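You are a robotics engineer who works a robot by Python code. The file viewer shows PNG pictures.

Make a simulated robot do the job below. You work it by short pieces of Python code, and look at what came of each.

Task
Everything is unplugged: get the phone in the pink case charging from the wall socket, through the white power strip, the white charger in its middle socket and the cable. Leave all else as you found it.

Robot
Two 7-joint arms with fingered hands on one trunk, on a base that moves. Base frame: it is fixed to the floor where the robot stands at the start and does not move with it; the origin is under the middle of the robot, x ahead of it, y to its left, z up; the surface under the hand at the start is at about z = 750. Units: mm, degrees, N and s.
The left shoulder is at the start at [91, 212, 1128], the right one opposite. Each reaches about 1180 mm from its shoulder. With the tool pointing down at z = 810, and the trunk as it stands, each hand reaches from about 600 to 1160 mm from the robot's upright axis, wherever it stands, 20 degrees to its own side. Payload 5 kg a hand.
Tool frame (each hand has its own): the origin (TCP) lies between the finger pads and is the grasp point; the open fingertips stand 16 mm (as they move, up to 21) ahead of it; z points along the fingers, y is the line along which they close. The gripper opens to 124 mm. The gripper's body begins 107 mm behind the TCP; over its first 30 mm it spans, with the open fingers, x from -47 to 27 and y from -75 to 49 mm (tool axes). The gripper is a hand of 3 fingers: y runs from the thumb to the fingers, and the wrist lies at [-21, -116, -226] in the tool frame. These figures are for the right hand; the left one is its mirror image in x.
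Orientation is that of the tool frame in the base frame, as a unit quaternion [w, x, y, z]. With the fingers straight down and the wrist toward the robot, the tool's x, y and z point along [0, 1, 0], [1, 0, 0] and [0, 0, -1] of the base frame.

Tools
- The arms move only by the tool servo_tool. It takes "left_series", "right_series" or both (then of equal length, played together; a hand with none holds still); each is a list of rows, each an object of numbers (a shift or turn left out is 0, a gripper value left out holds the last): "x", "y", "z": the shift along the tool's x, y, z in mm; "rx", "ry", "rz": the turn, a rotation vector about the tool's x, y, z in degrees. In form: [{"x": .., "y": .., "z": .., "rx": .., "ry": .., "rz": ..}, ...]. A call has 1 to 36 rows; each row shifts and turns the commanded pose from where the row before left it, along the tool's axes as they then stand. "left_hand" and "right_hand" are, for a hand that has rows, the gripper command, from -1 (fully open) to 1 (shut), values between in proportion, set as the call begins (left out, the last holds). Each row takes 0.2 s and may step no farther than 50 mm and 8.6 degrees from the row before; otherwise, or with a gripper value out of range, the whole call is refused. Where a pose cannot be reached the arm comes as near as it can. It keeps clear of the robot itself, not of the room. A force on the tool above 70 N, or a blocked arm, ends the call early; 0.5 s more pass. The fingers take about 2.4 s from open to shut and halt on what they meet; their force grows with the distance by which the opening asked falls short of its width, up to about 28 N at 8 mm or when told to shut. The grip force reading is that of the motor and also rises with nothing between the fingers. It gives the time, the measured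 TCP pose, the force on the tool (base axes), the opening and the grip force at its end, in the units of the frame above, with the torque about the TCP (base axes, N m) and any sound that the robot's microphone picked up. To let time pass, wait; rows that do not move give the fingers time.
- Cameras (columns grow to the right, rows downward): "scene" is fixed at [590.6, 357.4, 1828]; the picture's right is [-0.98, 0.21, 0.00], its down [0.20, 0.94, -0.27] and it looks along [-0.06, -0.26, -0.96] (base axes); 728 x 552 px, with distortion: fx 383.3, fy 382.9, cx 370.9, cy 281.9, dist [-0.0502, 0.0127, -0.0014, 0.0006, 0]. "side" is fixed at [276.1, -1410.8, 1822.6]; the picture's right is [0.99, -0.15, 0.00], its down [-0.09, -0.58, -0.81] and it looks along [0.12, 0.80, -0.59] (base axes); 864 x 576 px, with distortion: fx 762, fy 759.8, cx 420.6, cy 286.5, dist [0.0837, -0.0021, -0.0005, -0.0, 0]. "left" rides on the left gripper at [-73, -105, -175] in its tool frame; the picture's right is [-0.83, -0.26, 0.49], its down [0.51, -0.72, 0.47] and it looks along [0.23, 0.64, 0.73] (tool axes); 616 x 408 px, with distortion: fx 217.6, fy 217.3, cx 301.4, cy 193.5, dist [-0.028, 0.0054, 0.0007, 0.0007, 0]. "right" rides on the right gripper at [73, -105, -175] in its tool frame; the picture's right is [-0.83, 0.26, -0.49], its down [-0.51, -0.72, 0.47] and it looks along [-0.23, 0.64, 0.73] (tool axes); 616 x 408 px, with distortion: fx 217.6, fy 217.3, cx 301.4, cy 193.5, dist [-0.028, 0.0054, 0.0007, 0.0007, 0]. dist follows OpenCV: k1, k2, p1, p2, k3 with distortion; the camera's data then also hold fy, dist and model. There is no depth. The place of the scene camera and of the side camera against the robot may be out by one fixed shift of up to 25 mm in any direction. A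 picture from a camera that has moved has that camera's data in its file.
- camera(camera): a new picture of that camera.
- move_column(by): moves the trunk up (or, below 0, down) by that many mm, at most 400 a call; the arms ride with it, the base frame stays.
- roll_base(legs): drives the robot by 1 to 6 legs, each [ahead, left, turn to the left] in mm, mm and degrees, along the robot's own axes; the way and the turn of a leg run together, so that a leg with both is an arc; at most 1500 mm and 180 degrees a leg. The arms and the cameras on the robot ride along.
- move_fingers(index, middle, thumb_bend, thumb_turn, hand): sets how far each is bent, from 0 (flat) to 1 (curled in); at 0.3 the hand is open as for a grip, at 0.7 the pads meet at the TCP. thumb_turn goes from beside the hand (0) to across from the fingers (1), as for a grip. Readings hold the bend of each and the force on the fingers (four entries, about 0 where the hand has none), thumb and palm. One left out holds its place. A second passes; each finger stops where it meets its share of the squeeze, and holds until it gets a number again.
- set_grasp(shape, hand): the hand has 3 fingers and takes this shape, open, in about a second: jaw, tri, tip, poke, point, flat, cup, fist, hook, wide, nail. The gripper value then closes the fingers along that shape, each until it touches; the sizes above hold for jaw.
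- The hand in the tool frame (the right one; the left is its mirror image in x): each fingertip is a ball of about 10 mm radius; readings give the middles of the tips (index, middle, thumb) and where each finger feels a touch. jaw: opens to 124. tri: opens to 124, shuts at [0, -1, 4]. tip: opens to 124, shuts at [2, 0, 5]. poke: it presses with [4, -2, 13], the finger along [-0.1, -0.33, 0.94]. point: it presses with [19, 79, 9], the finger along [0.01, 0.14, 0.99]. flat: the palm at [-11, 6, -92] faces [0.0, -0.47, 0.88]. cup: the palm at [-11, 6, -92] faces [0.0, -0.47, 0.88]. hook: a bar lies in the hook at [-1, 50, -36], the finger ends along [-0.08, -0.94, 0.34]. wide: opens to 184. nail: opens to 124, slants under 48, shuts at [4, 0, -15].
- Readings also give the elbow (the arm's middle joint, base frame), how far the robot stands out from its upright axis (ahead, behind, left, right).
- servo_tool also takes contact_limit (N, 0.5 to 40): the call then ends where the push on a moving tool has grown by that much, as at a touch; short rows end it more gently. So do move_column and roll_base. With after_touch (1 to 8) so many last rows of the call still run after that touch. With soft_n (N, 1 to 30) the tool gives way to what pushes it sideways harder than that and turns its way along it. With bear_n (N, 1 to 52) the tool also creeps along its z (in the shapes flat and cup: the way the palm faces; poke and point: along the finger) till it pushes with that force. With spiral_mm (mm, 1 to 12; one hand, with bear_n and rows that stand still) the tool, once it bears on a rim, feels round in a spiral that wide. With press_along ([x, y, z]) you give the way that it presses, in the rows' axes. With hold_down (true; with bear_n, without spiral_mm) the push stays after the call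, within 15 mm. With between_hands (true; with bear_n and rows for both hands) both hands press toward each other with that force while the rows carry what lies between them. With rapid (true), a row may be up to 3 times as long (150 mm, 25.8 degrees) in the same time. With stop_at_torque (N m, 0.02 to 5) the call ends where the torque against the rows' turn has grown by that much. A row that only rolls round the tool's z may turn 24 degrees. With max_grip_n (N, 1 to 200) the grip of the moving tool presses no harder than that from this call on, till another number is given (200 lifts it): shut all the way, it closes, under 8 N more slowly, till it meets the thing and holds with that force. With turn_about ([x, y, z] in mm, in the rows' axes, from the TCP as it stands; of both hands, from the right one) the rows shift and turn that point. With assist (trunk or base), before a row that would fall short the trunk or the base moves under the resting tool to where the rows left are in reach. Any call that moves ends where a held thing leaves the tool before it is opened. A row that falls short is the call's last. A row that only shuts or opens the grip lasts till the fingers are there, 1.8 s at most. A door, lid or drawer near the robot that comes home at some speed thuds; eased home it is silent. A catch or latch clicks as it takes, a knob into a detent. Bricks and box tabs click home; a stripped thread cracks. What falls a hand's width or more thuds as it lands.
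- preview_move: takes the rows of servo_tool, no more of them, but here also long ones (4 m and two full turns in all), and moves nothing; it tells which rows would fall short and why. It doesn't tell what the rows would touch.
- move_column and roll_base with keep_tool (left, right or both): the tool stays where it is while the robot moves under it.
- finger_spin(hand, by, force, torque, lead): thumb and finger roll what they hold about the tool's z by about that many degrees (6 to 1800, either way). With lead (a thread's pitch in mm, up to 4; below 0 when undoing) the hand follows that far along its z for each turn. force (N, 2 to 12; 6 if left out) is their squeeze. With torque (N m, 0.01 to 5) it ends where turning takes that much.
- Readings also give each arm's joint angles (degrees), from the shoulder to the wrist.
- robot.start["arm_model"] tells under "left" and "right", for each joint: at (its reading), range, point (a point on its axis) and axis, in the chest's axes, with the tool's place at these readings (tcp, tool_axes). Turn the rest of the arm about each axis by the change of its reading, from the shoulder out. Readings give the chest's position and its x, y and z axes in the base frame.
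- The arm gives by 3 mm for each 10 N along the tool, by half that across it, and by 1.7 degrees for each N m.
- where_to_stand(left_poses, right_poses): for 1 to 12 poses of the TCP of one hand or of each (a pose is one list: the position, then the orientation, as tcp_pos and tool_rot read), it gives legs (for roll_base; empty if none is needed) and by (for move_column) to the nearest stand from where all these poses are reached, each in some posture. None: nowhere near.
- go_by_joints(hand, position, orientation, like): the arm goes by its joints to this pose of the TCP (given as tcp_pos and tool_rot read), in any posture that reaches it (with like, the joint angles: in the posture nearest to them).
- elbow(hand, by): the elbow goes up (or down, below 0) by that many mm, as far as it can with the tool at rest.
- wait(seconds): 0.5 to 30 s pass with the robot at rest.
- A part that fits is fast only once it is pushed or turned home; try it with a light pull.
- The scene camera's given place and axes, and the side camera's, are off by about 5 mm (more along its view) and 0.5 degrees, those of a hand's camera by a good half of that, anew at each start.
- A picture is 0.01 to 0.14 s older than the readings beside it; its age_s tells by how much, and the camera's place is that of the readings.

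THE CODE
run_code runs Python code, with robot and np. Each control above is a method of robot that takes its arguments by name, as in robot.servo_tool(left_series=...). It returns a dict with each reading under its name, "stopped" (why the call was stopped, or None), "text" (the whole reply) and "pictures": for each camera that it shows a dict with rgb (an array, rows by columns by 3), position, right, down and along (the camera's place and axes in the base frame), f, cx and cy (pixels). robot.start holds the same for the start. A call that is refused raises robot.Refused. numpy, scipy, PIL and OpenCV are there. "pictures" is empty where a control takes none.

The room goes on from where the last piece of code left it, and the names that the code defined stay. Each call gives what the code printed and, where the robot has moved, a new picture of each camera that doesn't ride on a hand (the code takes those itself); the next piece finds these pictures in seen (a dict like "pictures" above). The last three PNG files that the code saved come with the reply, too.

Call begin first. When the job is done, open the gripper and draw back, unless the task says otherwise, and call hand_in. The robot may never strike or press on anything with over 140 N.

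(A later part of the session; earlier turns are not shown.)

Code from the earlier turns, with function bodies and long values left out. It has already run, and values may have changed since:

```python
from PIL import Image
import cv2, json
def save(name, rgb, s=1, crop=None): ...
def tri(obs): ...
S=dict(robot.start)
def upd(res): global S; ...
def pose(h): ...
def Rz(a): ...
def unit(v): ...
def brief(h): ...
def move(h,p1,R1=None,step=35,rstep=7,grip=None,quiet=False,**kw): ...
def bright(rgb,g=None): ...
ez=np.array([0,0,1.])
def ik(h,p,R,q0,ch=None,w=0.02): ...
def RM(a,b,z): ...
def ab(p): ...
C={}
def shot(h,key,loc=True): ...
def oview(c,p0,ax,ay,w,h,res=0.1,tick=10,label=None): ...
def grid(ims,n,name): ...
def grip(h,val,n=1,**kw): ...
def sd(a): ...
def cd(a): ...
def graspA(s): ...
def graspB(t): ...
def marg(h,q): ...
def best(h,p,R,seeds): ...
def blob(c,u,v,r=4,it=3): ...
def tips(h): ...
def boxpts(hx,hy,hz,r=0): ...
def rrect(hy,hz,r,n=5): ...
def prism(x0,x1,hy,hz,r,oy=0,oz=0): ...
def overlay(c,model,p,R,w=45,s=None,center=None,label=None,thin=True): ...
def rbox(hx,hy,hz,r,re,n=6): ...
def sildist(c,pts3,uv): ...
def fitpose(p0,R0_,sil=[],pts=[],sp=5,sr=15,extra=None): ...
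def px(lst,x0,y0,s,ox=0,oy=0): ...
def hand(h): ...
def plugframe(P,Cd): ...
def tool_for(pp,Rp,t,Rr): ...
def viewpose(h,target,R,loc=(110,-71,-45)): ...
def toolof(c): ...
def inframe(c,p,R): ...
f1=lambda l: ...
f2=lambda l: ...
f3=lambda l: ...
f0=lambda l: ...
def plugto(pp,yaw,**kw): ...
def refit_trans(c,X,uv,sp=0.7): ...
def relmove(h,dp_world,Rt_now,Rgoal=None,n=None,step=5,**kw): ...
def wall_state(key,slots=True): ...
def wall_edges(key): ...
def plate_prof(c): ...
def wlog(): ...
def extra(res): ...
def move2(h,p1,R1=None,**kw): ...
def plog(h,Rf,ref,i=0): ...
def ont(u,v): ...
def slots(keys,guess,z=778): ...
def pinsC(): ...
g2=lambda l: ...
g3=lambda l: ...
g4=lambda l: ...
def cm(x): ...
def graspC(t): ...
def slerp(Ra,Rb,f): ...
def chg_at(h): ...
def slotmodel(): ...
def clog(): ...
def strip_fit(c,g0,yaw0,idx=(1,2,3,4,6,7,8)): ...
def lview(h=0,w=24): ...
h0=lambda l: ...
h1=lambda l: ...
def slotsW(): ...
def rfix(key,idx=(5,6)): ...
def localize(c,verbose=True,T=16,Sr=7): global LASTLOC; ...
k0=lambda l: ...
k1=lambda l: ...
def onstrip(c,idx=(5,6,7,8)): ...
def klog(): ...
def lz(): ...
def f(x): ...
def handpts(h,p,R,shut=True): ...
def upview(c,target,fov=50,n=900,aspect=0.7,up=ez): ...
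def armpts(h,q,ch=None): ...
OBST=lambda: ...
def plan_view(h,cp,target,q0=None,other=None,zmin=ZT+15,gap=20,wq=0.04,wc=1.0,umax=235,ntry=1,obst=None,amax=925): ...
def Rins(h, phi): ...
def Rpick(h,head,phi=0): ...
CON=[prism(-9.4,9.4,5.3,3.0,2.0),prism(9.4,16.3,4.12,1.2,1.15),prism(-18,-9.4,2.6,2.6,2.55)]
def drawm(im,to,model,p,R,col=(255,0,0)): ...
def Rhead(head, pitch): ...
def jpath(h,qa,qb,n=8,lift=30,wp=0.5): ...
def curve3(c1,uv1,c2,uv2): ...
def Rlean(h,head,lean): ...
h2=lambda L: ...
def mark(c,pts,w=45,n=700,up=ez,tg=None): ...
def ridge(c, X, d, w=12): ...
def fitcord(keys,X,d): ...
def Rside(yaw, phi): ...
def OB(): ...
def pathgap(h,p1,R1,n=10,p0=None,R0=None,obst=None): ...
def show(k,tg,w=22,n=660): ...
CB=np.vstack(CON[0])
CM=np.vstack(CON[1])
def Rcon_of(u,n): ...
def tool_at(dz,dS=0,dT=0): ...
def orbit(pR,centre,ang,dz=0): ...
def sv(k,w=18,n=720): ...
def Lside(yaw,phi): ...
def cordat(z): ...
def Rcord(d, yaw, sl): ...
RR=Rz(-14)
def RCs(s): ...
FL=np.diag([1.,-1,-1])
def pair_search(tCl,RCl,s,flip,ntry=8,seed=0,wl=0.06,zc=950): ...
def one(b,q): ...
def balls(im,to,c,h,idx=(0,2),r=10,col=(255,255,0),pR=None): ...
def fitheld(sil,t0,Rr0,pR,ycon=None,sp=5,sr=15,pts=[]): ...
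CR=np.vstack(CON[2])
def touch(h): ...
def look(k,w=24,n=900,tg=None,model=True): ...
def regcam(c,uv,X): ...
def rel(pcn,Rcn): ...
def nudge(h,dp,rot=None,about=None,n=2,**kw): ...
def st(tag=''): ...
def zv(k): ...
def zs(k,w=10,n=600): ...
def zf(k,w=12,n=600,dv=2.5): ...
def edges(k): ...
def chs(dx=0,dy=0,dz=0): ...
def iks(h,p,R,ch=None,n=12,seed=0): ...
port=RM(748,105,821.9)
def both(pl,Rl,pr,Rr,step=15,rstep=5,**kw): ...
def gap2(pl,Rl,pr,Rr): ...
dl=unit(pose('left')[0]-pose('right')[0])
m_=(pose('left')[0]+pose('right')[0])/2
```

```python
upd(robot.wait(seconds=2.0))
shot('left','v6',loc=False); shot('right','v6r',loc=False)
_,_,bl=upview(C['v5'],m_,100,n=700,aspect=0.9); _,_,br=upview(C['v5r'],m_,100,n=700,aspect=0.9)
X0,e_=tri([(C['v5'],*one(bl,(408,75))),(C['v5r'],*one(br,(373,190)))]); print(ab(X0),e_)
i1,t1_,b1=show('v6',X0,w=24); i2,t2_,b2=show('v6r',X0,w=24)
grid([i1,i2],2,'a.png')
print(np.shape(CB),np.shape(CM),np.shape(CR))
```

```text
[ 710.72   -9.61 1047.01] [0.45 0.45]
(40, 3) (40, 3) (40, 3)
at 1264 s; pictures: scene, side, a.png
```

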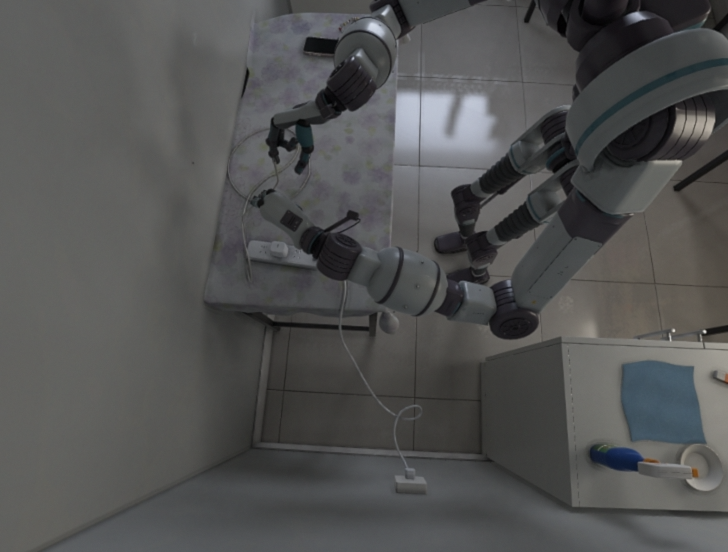

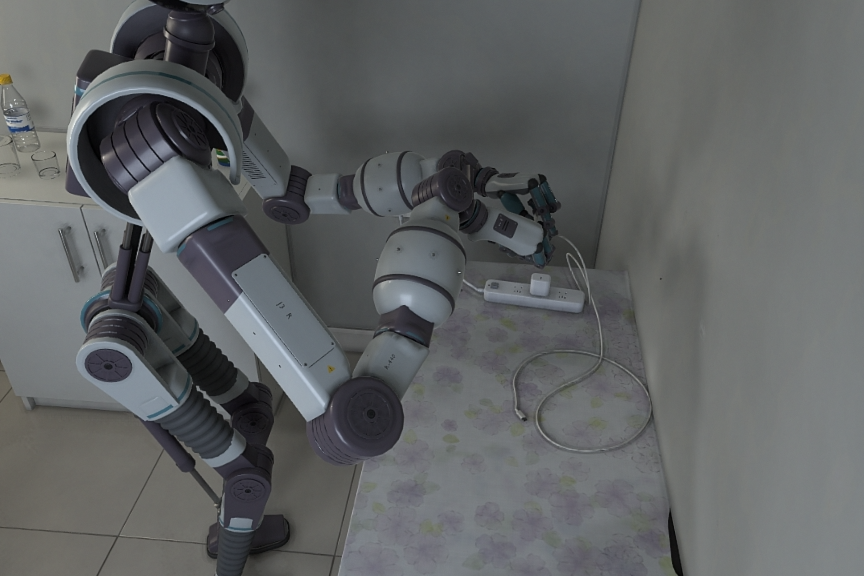

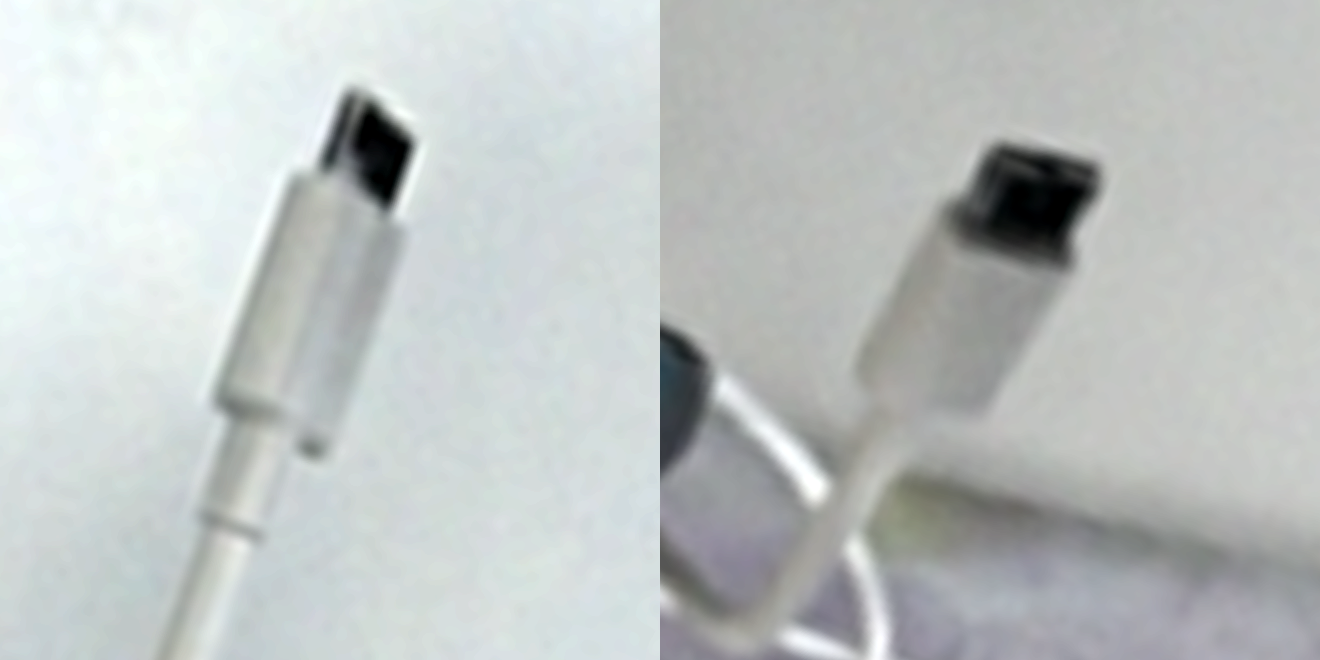

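```python
cL,cR=C['v6'],C['v6r']
tipX,e_=tri([(cL,*one(b1,(385,112))),(cR,*one(b2,(390,160)))]); print(e_)
rearX,e_=tri([(cL,*one(b1,(265,425))),(cR,*one(b2,(255,385)))]); print(e_)
u0=unit(tipX-rearX); print(np.linalg.norm(tipX-rearX),RR.T@u0)
n0=unit(cR['position']-tipX); R0c=Rcon_of(u0,n0)
sil=[(cL,CB,b1([(288,180),(255,280),(217,390),(408,235),(372,330),(332,440)])),(cL,CM,b1([(348,92),(325,150),(417,145),(395,205),(385,105)])),(cL,CR,b1([(228,430),(203,510),(285,450),(263,530)])),
     (cR,CB,b2([(283,215),(240,290),(198,370),(415,265),(370,340),(330,410)])),(cR,CM,b2([(335,146),(305,195),(443,175),(420,225),(390,150)]))]
pcn,Rcn=fitpose(tipX-16.3*u0,R0c,sil,sr=40)
print(ab(pcn),RR.T@Rcn)
grid([drawm(i1,t1_,CON,pcn,Rcn),drawm(i2,t2_,CON,pcn,Rcn)],2,'a.png')
```

```text
[0.31 0.31]
[0.1 0.1]
25.919769802338372 [ 0.   -0.39  0.92]
fit d [-0.09 -0.34 -0.21] rot [30.53 -1.38  1.7 ] sd [0.36 0.21 0.42 3.34 1.6  1.12] rms 0.74
[ 710.69   -7.94 1048.53] [[-0.03 -0.43 -0.9 ]
 [-0.37  0.84 -0.39]
 [ 0.93  0.33 -0.18]]
at 1264 s; pictures: a.png
```

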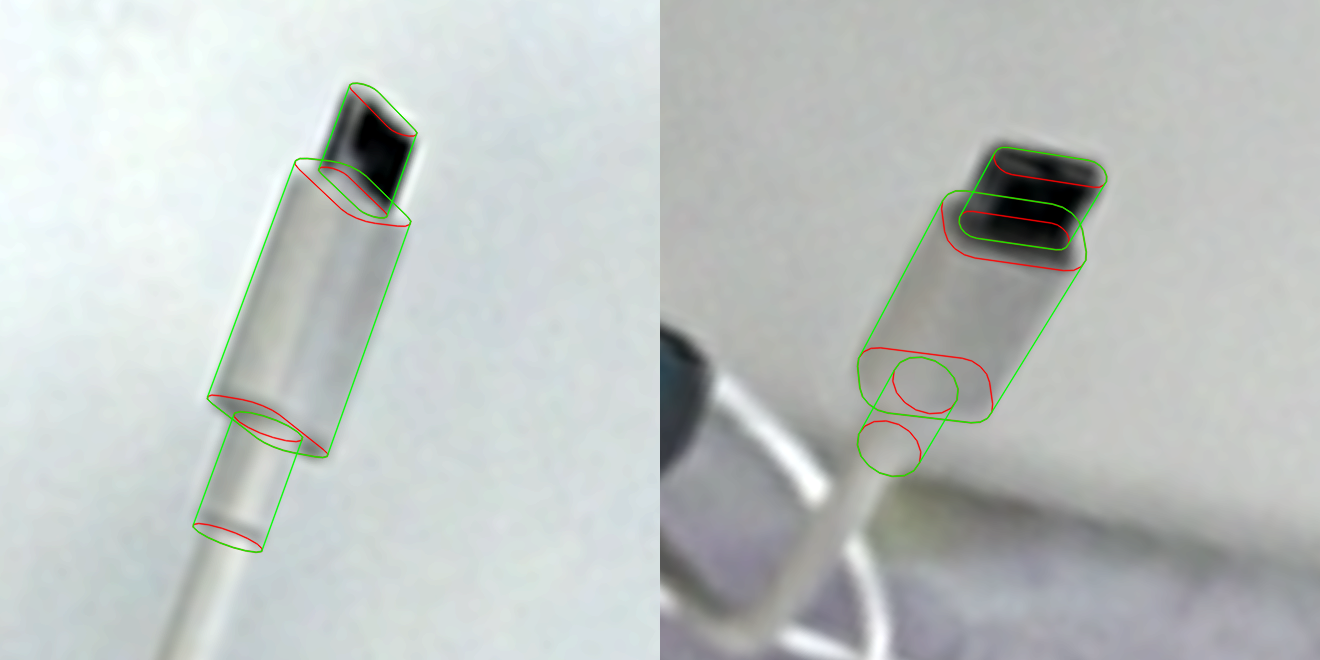

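```python
pl,Rl=pose('left'); tCl=Rl.T@(pcn-pl); RCl=Rl.T@Rcn; print(tCl,RCl)
cc=port-15*ez
PS={}
for s_ in (45,65):
    for flip in (0,1):
        PS[s_,flip]=pair_search(tCl,RCl,s_,flip,ntry=10,zc=1020)
```

```text
[-82.37  39.11 -34.62] [[-0.5   0.42 -0.76]
 [ 0.77 -0.19 -0.61]
 [-0.4  -0.89 -0.23]]
s 45 flip 0 cost 1137 gap -2 qL [ 42.  19. -33. 112.  16. -41.  24.] qR [ 62.  34. -78. 113. -59. -93. -12.] pl [773. -27. 999.] u [ 0.2  -0.42  0.88] rotL 16 xL [ 0.28  0.94 -0.18]
s 45 flip 0 cost 1138 gap -2 qL [ 48.  18. -30. 108.  33. -58.  30.] qR [ 76.  34. -82. 117. -28. -98. -25.] pl [773. -19. 994.] u [ 0.51 -0.26  0.82] rotL 33 xL [ 0.17  0.88 -0.44]
s 45 flip 1 cost 37 gap 22 qL [ 54.  17. -27.  71. 121. -81.  41.] qR [ 67.  49. -65. 113. -36. -23.  73.] pl [ 714.   -6. 1030.] u [ 0.99 -0.09 -0.05] rotL 122 xL [-0.56 -0.09 -0.82]
s 45 flip 1 cost 37 gap 22 qL [ 54.  17. -27.  71. 121. -81.  41.] qR [ 67.  49. -65. 113. -36. -23.  73.] pl [ 714.   -6. 1030.] u [ 0.99 -0.09 -0.05] rotL 122 xL [-0.56 -0.09 -0.82]
s 65 flip 0 cost 1199 gap 3 qL [ 35.  12. -26. 116.   8. -53. -19.] qR [ 62.  35. -75. 122. -32. -98.  47.] pl [749.  25. 955.] u [ 0.14 -0.9   0.42] rotL 45 xL [0.32 0.83 0.46]
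s 65 flip 0 cost 1204 gap 3 qL [ 41.  17. -36. 102.  69. -16. -54.] qR [ 43.  25. -56. 114. -72. -98.  16.] pl [784. -88. 979.] u [-0.35 -0.6   0.72] rotL 26 xL [0.56 0.8  0.24]
s 65 flip 1 cost 41 gap 33 qL [ 58.  13. -27.  63. 121. -94.  30.] qR [ 66.  52. -62. 115. -31. -15.  73.] pl [ 702.   -5. 1034.] u [ 0.96 -0.26  0.11] rotL 118 xL [-0.42 -0.01 -0.91]
s 65 flip 1 cost 41 gap 33 qL [ 58.  13. -27.  63. 121. -94.  30.] qR [ 66.  52. -62. 115. -31. -15.  73.] pl [ 702.   -5. 1034.] u [ 0.96 -0.26  0.11] rotL 118 xL [-0.42 -0.01 -0.91]
at 1264 s; pictures: none, as the robot has not moved
```

```python
save('a.png',bright(C['v6']['rgb']),2); save('b.png',bright(C['v6r']['rgb']),2)
a_=cv2.resize(bright(seen['scene']['rgb'][100:330,180:400]),None,fx=4,fy=4,interpolation=cv2.INTER_CUBIC); b_=cv2.resize(bright(seen['side']['rgb'][200:460,460:680]),(745,920),interpolation=cv2.INTER_CUBIC)
Image.fromarray(np.hstack([a_,b_])).save('c.png')
```

```text
at 1264 s; pictures: a.png, b.png, c.png
```

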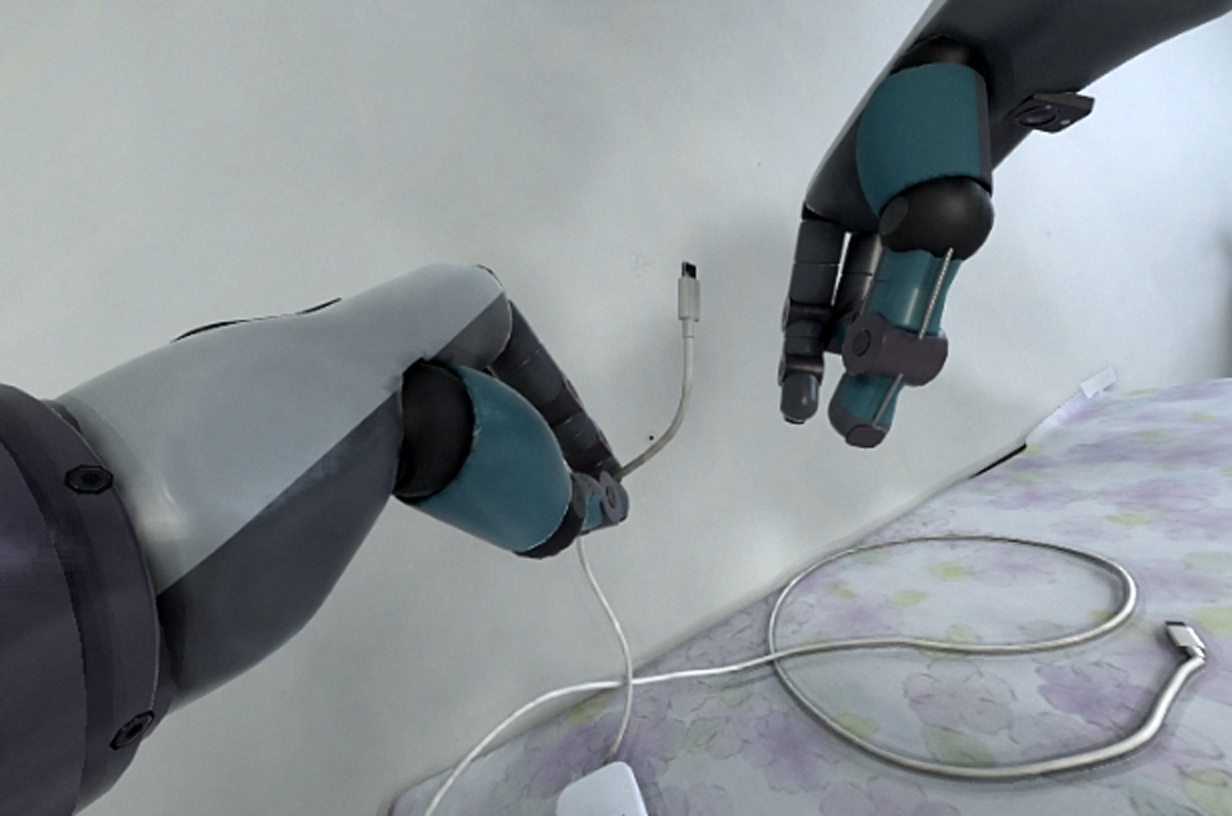

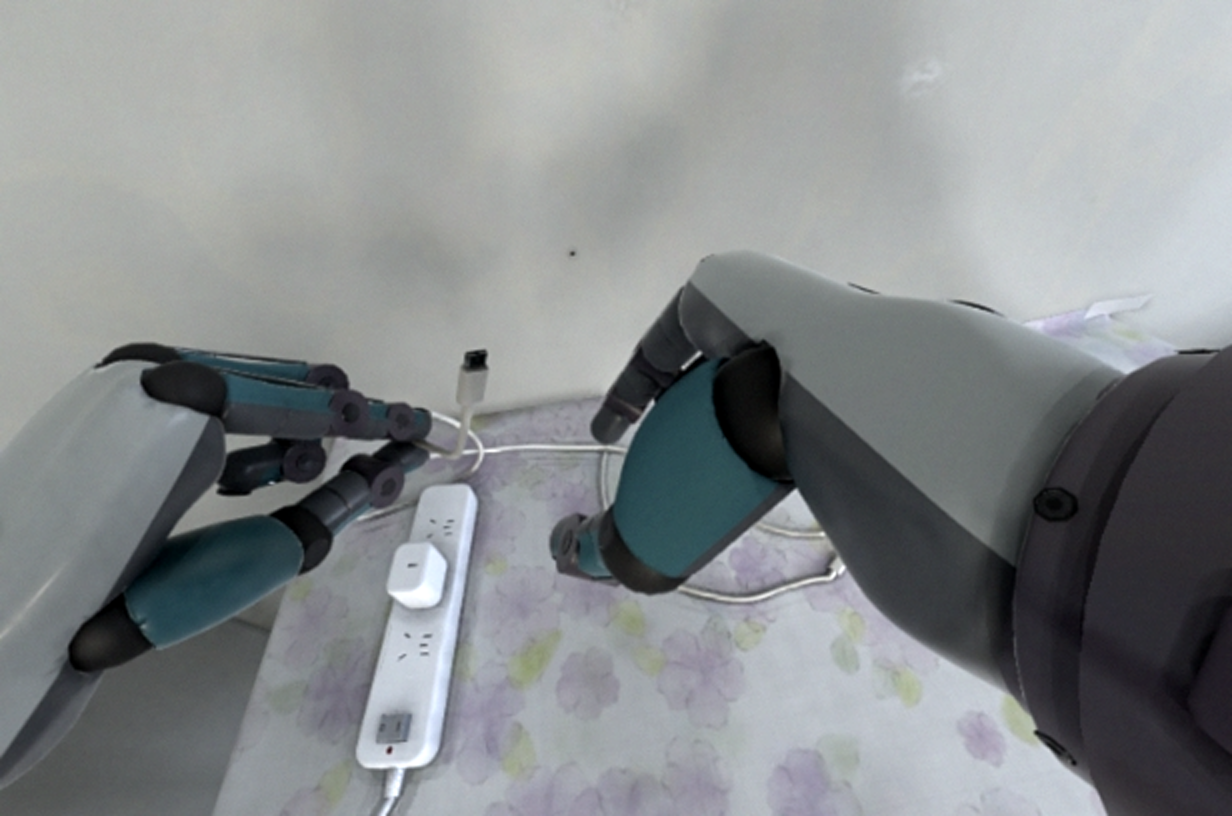

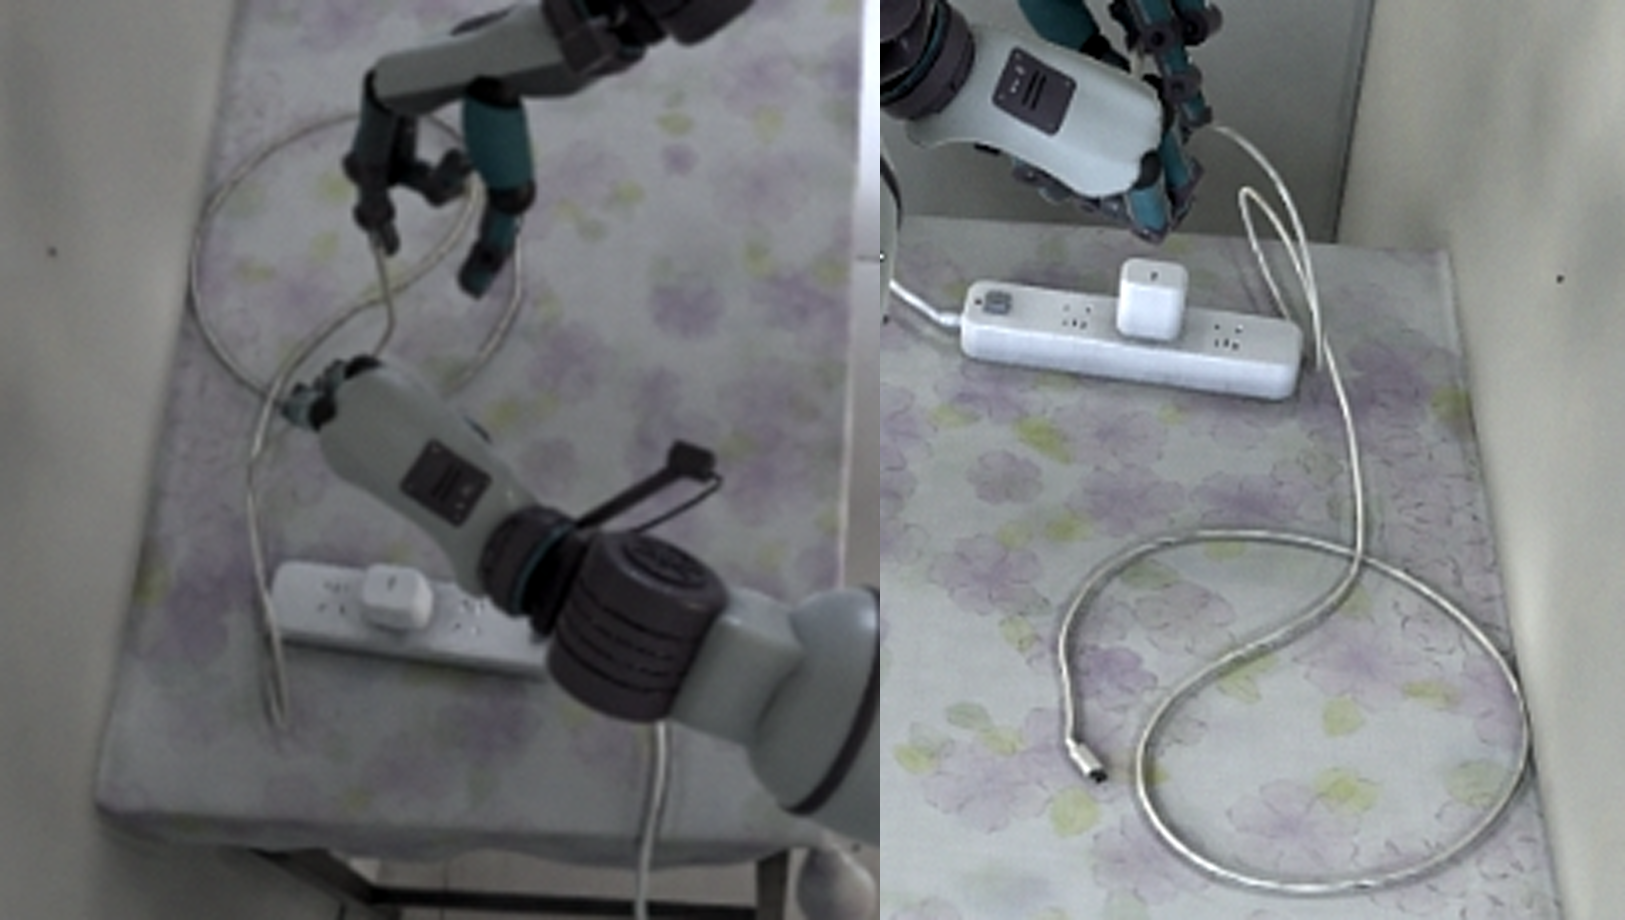

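```python
pr,Rr=pose('right'); move2('right',RM(690,-150,1010),Rz(15)@Rr)
pl,Rl=pose('left'); Rl1=Rz(-45)@Rl; pl1=RM(740,40,1090)
print(ik('left',pl1,Rl1,S['left_joint angles'])); pathgap('left',pl1,Rl1)
move2('left',pl1,Rl1,step=10,rstep=4); print(S['left_fingertips'])
shot('left','v7',loc=False); shot('right','v7r',loc=False)
def four(kl,kr,name='a.png'):
    a_=cv2.resize(bright(seen['scene']['rgb'][80:340,160:420]),(616,616),interpolation=cv2.INTER_CUBIC)
    grid([bright(C[kl]['rgb']),bright(C[kr]['rgb'])],2,name)
four('v7','v7r')
```

```text
right t 1265.7 p [ 634.5 -313.8 1009. ] y [ 0.92 -0.4  -0.  ] z [ 0.23  0.52 -0.82] F [-1.0, 0.7, 0.7] w 42.4 g 0.0 J [49.1, 56.8, -39.8, 131.8, 30.4, -69.2, 95.7] el [214.5, -749.0, 1084.9] stop None
   err [ 1.28 -1.33 -1.  ]
(array([ 57.53,  17.9 , -16.93,  83.22, 109.02, -77.93, -52.35]), np.float64(0.010419502962173912))
path gap 123 zmin 954 amax 785 rot 45
left t 1269.2 p [ 726.7 -141.5 1091.1] y [ 0.14 -0.63  0.76] z [-0.13 -0.77 -0.62] F [0.5, 0.0, -1.2] w 0.0 g 10.0 J [59.8, 23.5, -24.8, 83.5, 116.2, -72.2, -54.6] el [361.8, 240.3, 995.9] stop None
   err [-1.   -1.29  1.1 ]
[[-3.8, 5.6, 5.0], [13.6, -2.9, -71.9], [-1.7, -9.7, 3.8]]
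at 1269 s; pictures: scene, side, a.png
```

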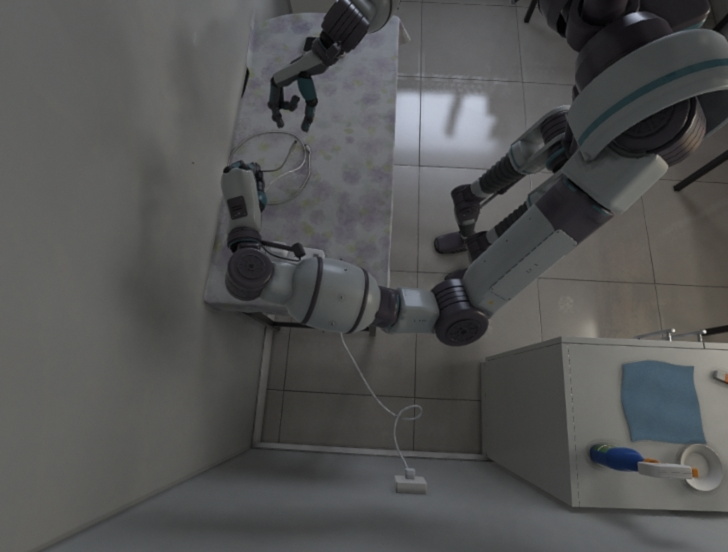

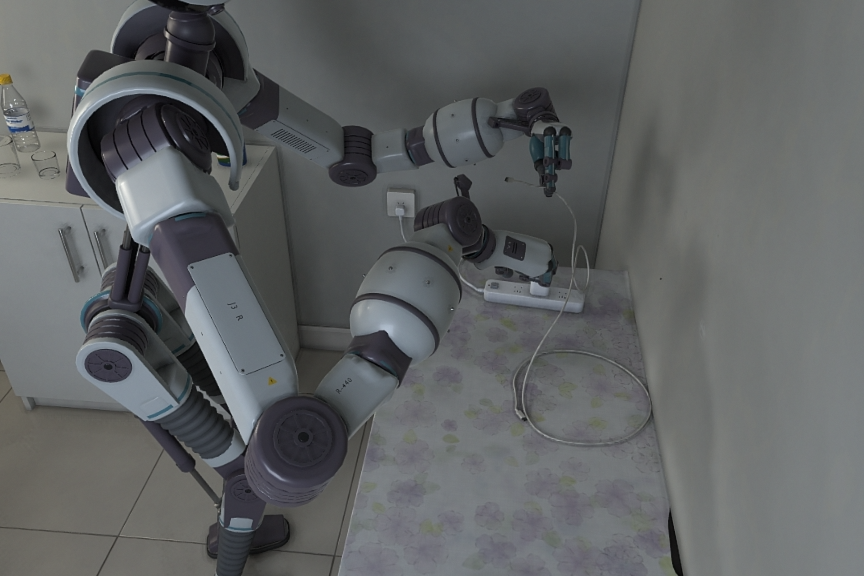

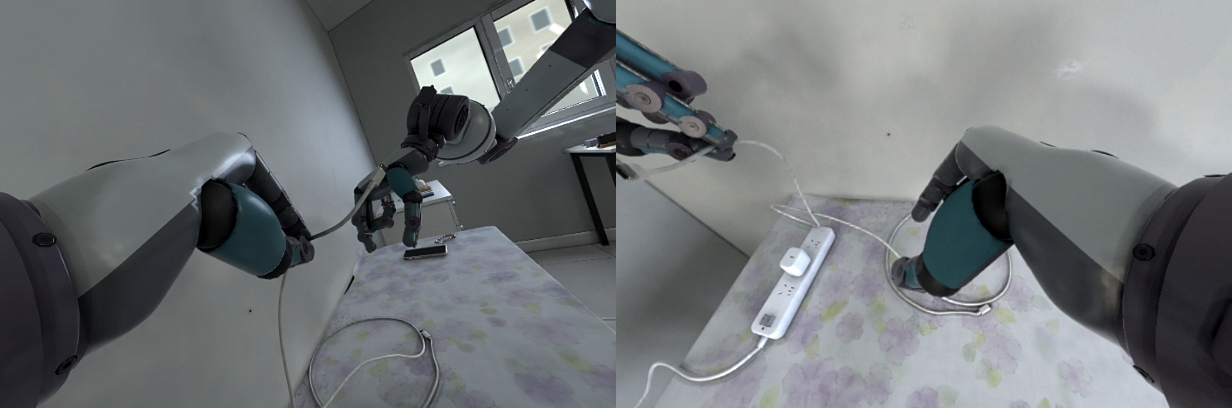

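```python
pr,Rr=pose('right'); move2('right',RM(640,-130,1060),Rz(10)@Rr)
shot('left','v8',loc=False); shot('right','v8r',loc=False)
save('a.png',bright(C['v8']['rgb']),2); save('b.png',bright(C['v8r']['rgb']),2)
```

```text
right t 1270.2 p [ 588.4 -281.3 1060.5] y [ 0.97 -0.24  0.  ] z [ 0.14  0.56 -0.82] F [0.0, -0.7, 0.0] w 42.4 g 0.0 J [53.0, 59.2, -38.9, 137.2, 40.5, -68.9, 89.9] el [219.5, -761.8, 1108.6] stop None
   err [-1.14 -0.33  0.5 ]
at 1270 s; pictures: scene, side, a.png, b.png
```

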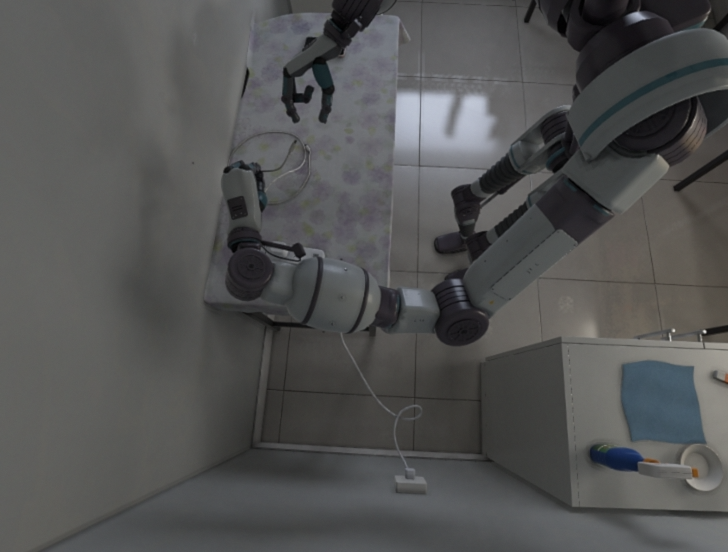

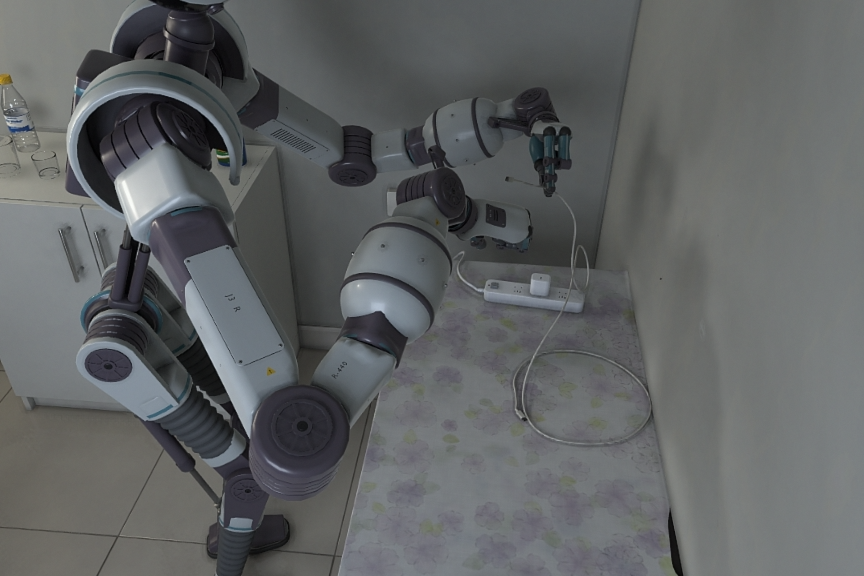

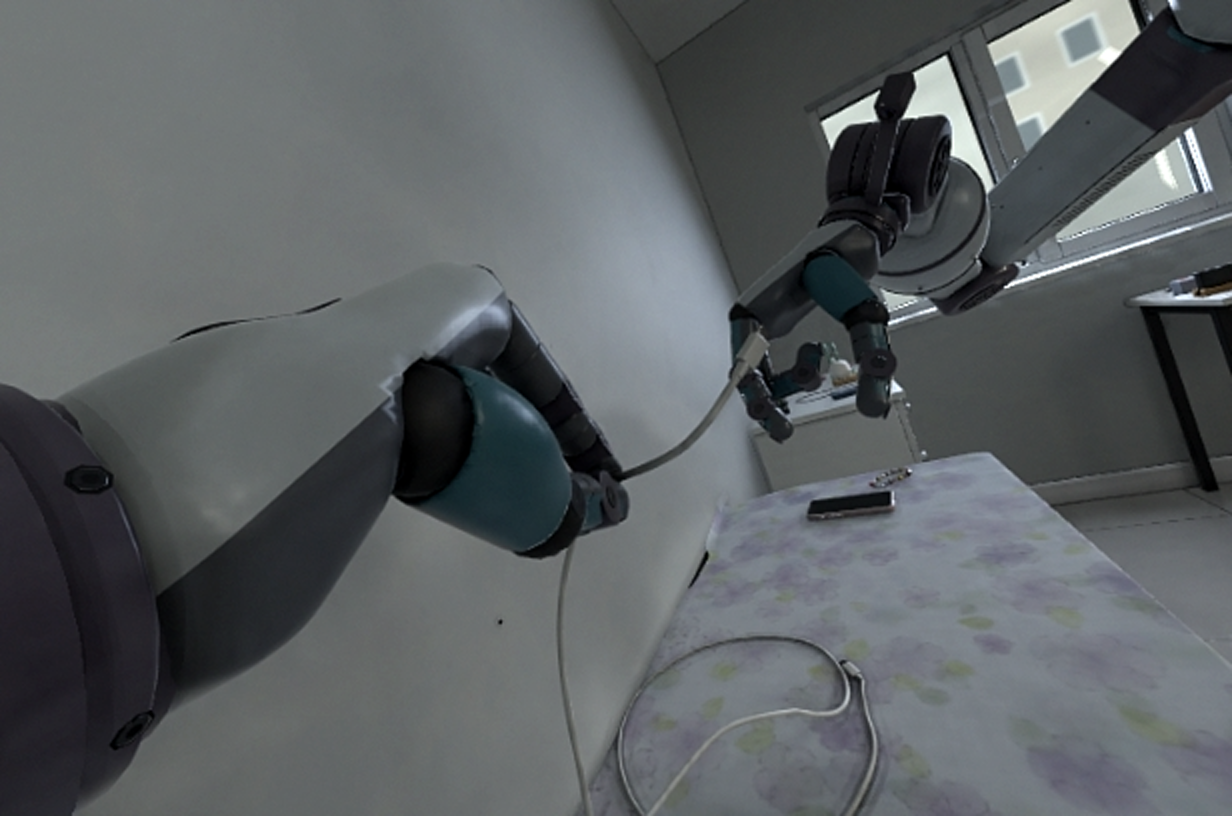

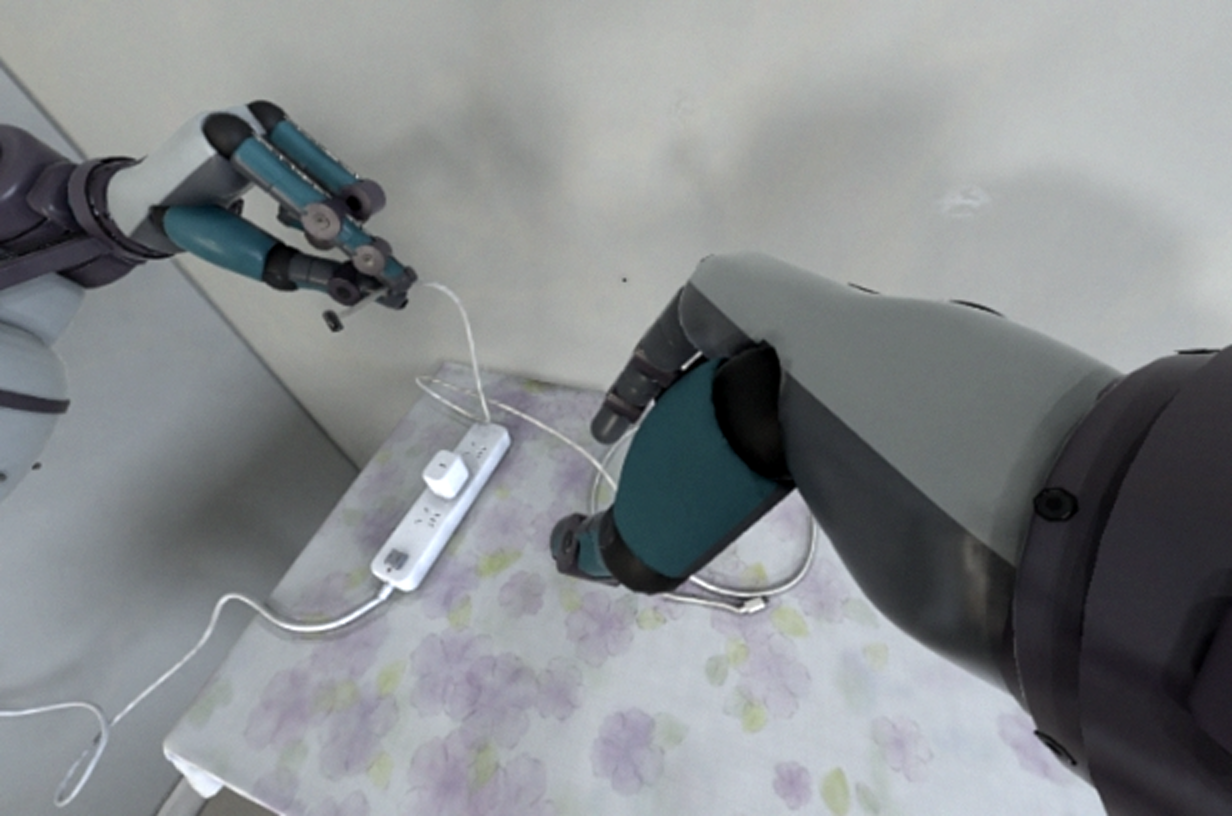

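```python
pr,Rr=pose('right'); move('right',RM(660,-230,1040),Rr)
pl,Rl=pose('left'); Rl1=Rz(75)@Rl; pl1=RM(720,40,1090)
print(RR.T@Rl1,ik('left',pl1,Rl1,S['left_joint angles'])); pathgap('left',pl1,Rl1)
move2('left',pl1,Rl1,step=10,rstep=4); print(S['left_fingertips'])
upd(robot.wait(seconds=1.0))
shot('left','v9',loc=False); shot('right','v9r',loc=False)
four('v9','v9r')
```

```text
right t 1271.2 p [ 586.6 -384.1 1040.8] y [ 0.97 -0.24 -0.  ] z [ 0.14  0.56 -0.82] F [0.5, -0.6, 0.6] w 42.4 g 0.1 J [44.4, 76.0, -34.6, 134.0, 48.0, -49.7, 86.0] el [132.4, -822.4, 1204.1] stop None
   err [ 1.85 -1.26  0.8 ] 0.11
[[ 0.03  0.64  0.77]
 [ 0.98  0.13 -0.14]
 [-0.19  0.76 -0.62]] (array([ 25.19, -23.  ,  -1.06, 127.1 ,  13.72, -51.44, -21.26]), np.float64(0.020948828801133343))
path gap 225 zmin 1064 amax 784 rot 75
left t 1275.8 p [ 708.4 -135.4 1090.4] y [ 0.65 -0.03  0.76] z [ 0.72 -0.32 -0.62] F [0.0, -0.4, -0.9] w 0.0 g 10.3 J [30.0, 6.1, -18.2, 127.2, -0.8, -47.6, 20.5] el [170.1, 99.2, 851.3] stop None
   err [ 0.11 -0.03  0.4 ]
[[-3.8, 5.6, 5.0], [13.6, -2.9, -71.9], [-1.7, -9.7, 3.8]]
at 1277 s; pictures: scene, side, a.png
```

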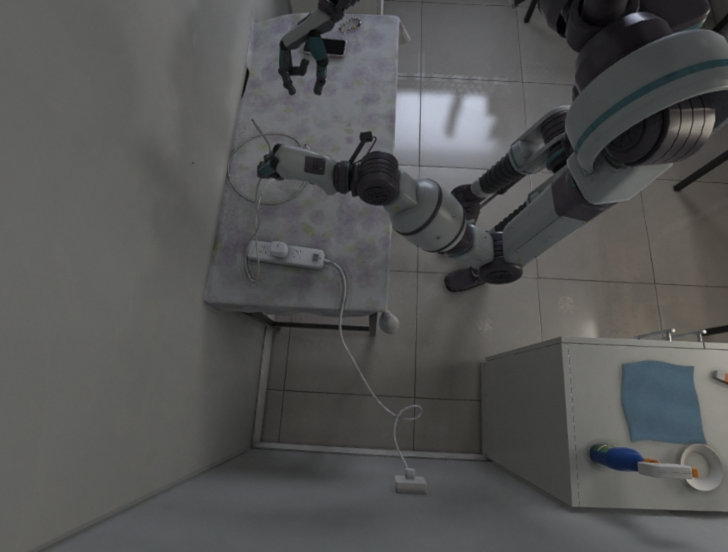

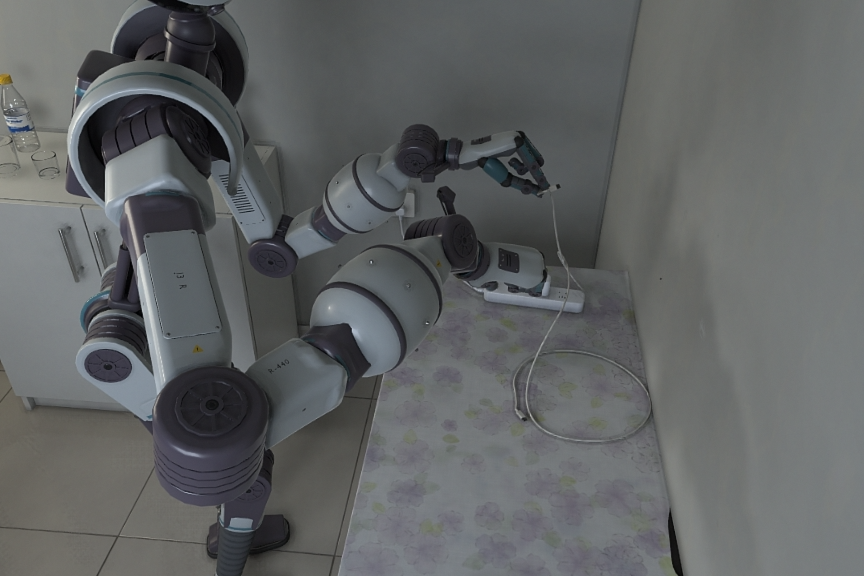

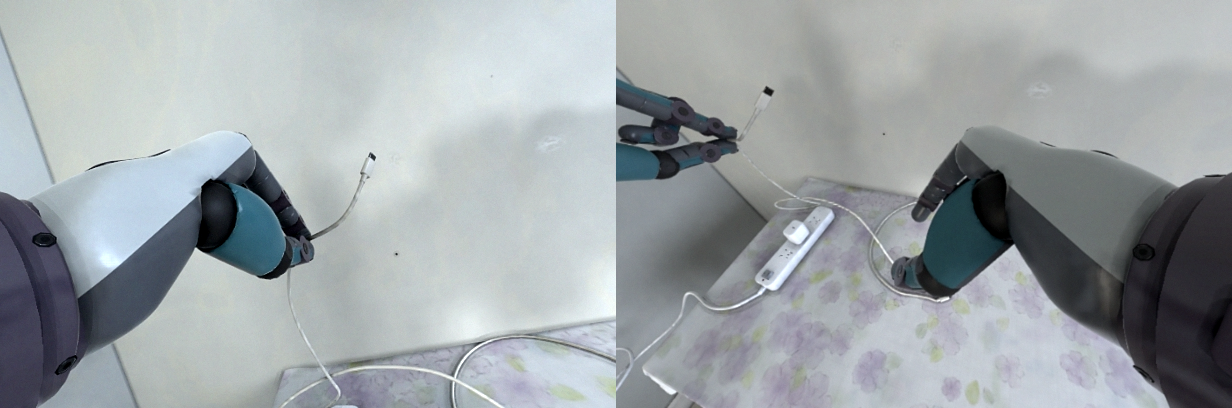

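```python
X0,e_=tri([(C['v9'],368,167),(C['v9r'],763-616,101)]); print(ab(X0),e_)
i1,t1_,b1=show('v9',X0,w=24); i2,t2_,b2=show('v9r',X0,w=24)
grid([i1,i2],2,'a.png')
```

```text
[ 733.97  -47.02 1134.1 ] [0.66 0.66]
at 1277 s; pictures: a.png
```

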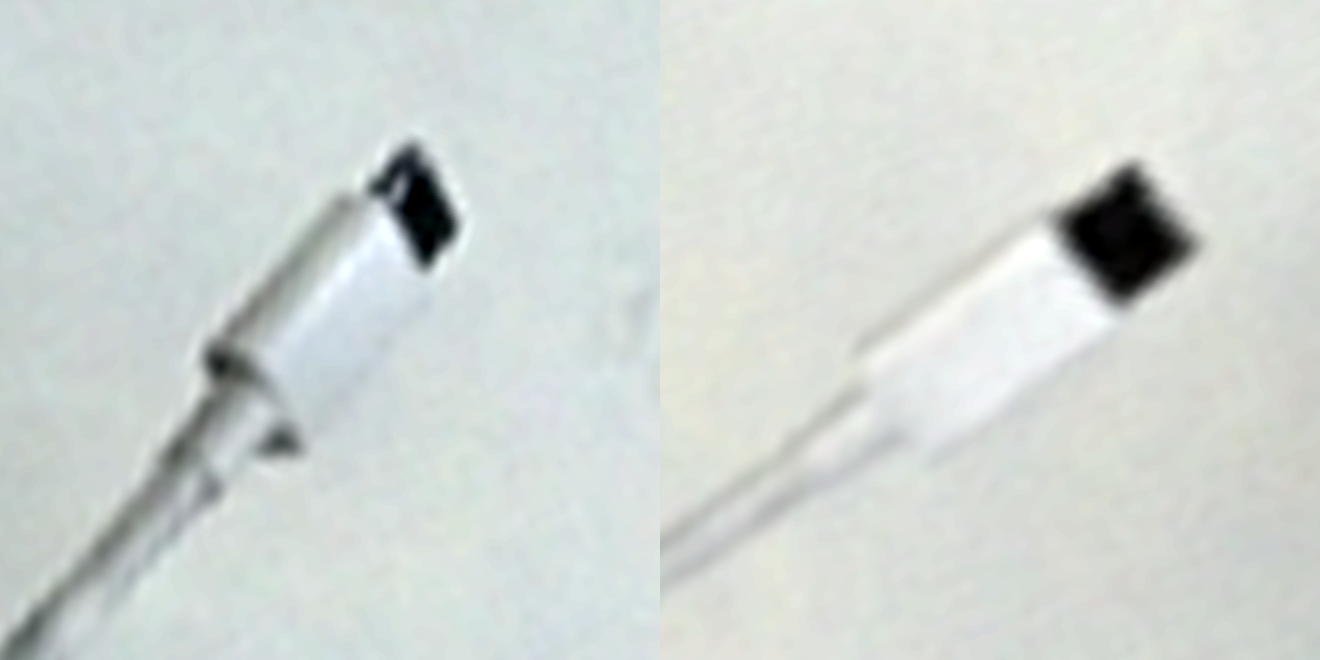

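```python
cL,cR=C['v9'],C['v9r']
tipX,e_=tri([(cL,*one(b1,(440,182))),(cR,*one(b2,(508,200)))]); print(e_)
rearX,e_=tri([(cL,*one(b1,(252,403))),(cR,*one(b2,(228,408)))]); print(e_)
u0=unit(tipX-rearX); print(np.linalg.norm(tipX-rearX),RR.T@u0)
R0c=Rcon_of(u0,unit(cR['position']-tipX))
sil=[(cL,CB,b1([(342,197),(275,275),(205,352),(432,295),(370,372),(303,450)])),(cL,CM,b1([(408,143),(372,188),(462,228),(432,270),(440,178)])),(cL,CR,b1([(205,400),(162,462),(222,490)])),
     (cR,CB,b2([(380,218),(290,283),(197,350),(450,330),(360,400),(268,462)])),(cR,CM,b2([(470,163),(400,215),(537,243),(468,305),(508,200)]))]
pcn,Rcn=fitpose(tipX-16.3*u0,R0c,sil,sr=40)
print(ab(pcn),RR.T@Rcn)
grid([drawm(i1,t1_,CON,pcn,Rcn),drawm(i2,t2_,CON,pcn,Rcn)],2,'a.png')
def rgrips(pcn,Rcn,ss=(45,60,75,90),tn=(3,-1,-10.5)):
    res={}
    _,_,P2,r2=armpts('left',np.array(S['left_joint angles']))
    for s_ in ss:
        for flip in (0,1):
            p_,R_=tool_for(pcn,Rcn@(FL if flip else np.eye(3)),np.array(tn),RCs(s_))
            o=iks('right',p_,R_,n=14); txt=''; oo=[]
            for m,q in o:
                _,_,P1,r1=armpts('right',q); g_=(np.linalg.norm(P1[:,None]-P2[None],axis=2)-r1[:,None]-r2[None]).min(); oo.append((min(m,25)+min(g_,25),m,g_,q,(P1[:,2]-r1).min()))
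            oo.sort(key=lambda a:-a[0]); res[s_,flip]=(p_,R_,oo)
            print(s_,flip,'y',(RR.T@R_[:,1]).round(2),'z',(RR.T@R_[:,2]).round(2),[(round(m),round(g_),q.round(0),round(z_)) for _,m,g_,q,z_ in oo[:2]])
    return res
RG_=rgrips(pcn,Rcn)
```

```text
[0.43 0.43]
[0.66 0.66]
26.48624801870256 [ 0.52 -0.58  0.63]
fit d [-0.58 -0.7  -2.  ] rot [ 5.49 -4.65  1.28] sd [0.46 0.22 0.27 7.11 2.29 1.33] rms 0.75
[ 735.68  -45.88 1133.62] [[ 0.44 -0.41 -0.8 ]
 [-0.62  0.5  -0.6 ]
 [ 0.65  0.76 -0.03]]
45 0 y [0.8  0.6  0.03] z [ 0.6  -0.79 -0.08] [(21, -49, array([ 53.,   7., -47., 114., 126.,  94., 147.]), 859), (18, -49, array([ 42.,  -5., -35., 114., -63., -80., -42.]), 818)]
45 1 y [-0.8  -0.6  -0.03] z [ 0.02 -0.08  1.  ] []
60 0 y [0.8  0.6  0.03] z [ 0.58 -0.74 -0.34] [(12, -32, array([ 43., -11., -29., 116., -54., -85., -43.]), 830), (15, -36, array([ 45.,  -8., -31., 116., -53., -88., -41.]), 832)]
60 1 y [-0.8  -0.6  -0.03] z [-0.13  0.12  0.98] []
75 0 y [0.8  0.6  0.03] z [ 0.51 -0.64 -0.57] [(12, -14, array([ 53.,  -1., -32., 117., 145., 103., 150.]), 864), (9, -14, array([  56.,    3.,  -36.,  118.,  -30., -106.,  -25.]), 878)]
75 1 y [-0.8  -0.6  -0.03] z [-0.28  0.32  0.9 ] []
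90 0 y [0.8  0.6  0.03] z [ 0.41 -0.5  -0.76] [(9, 18, array([  95.,   32.,  -75.,  118.,   27., -106.,   33.]), 1106), (9, 18, array([  93.,   31.,  -72.,  118.,   26., -106.,   31.]), 1106)]
90 1 y [-0.8  -0.6  -0.03] z [-0.41  0.5   0.76] []
at 1277 s; pictures: a.png
```

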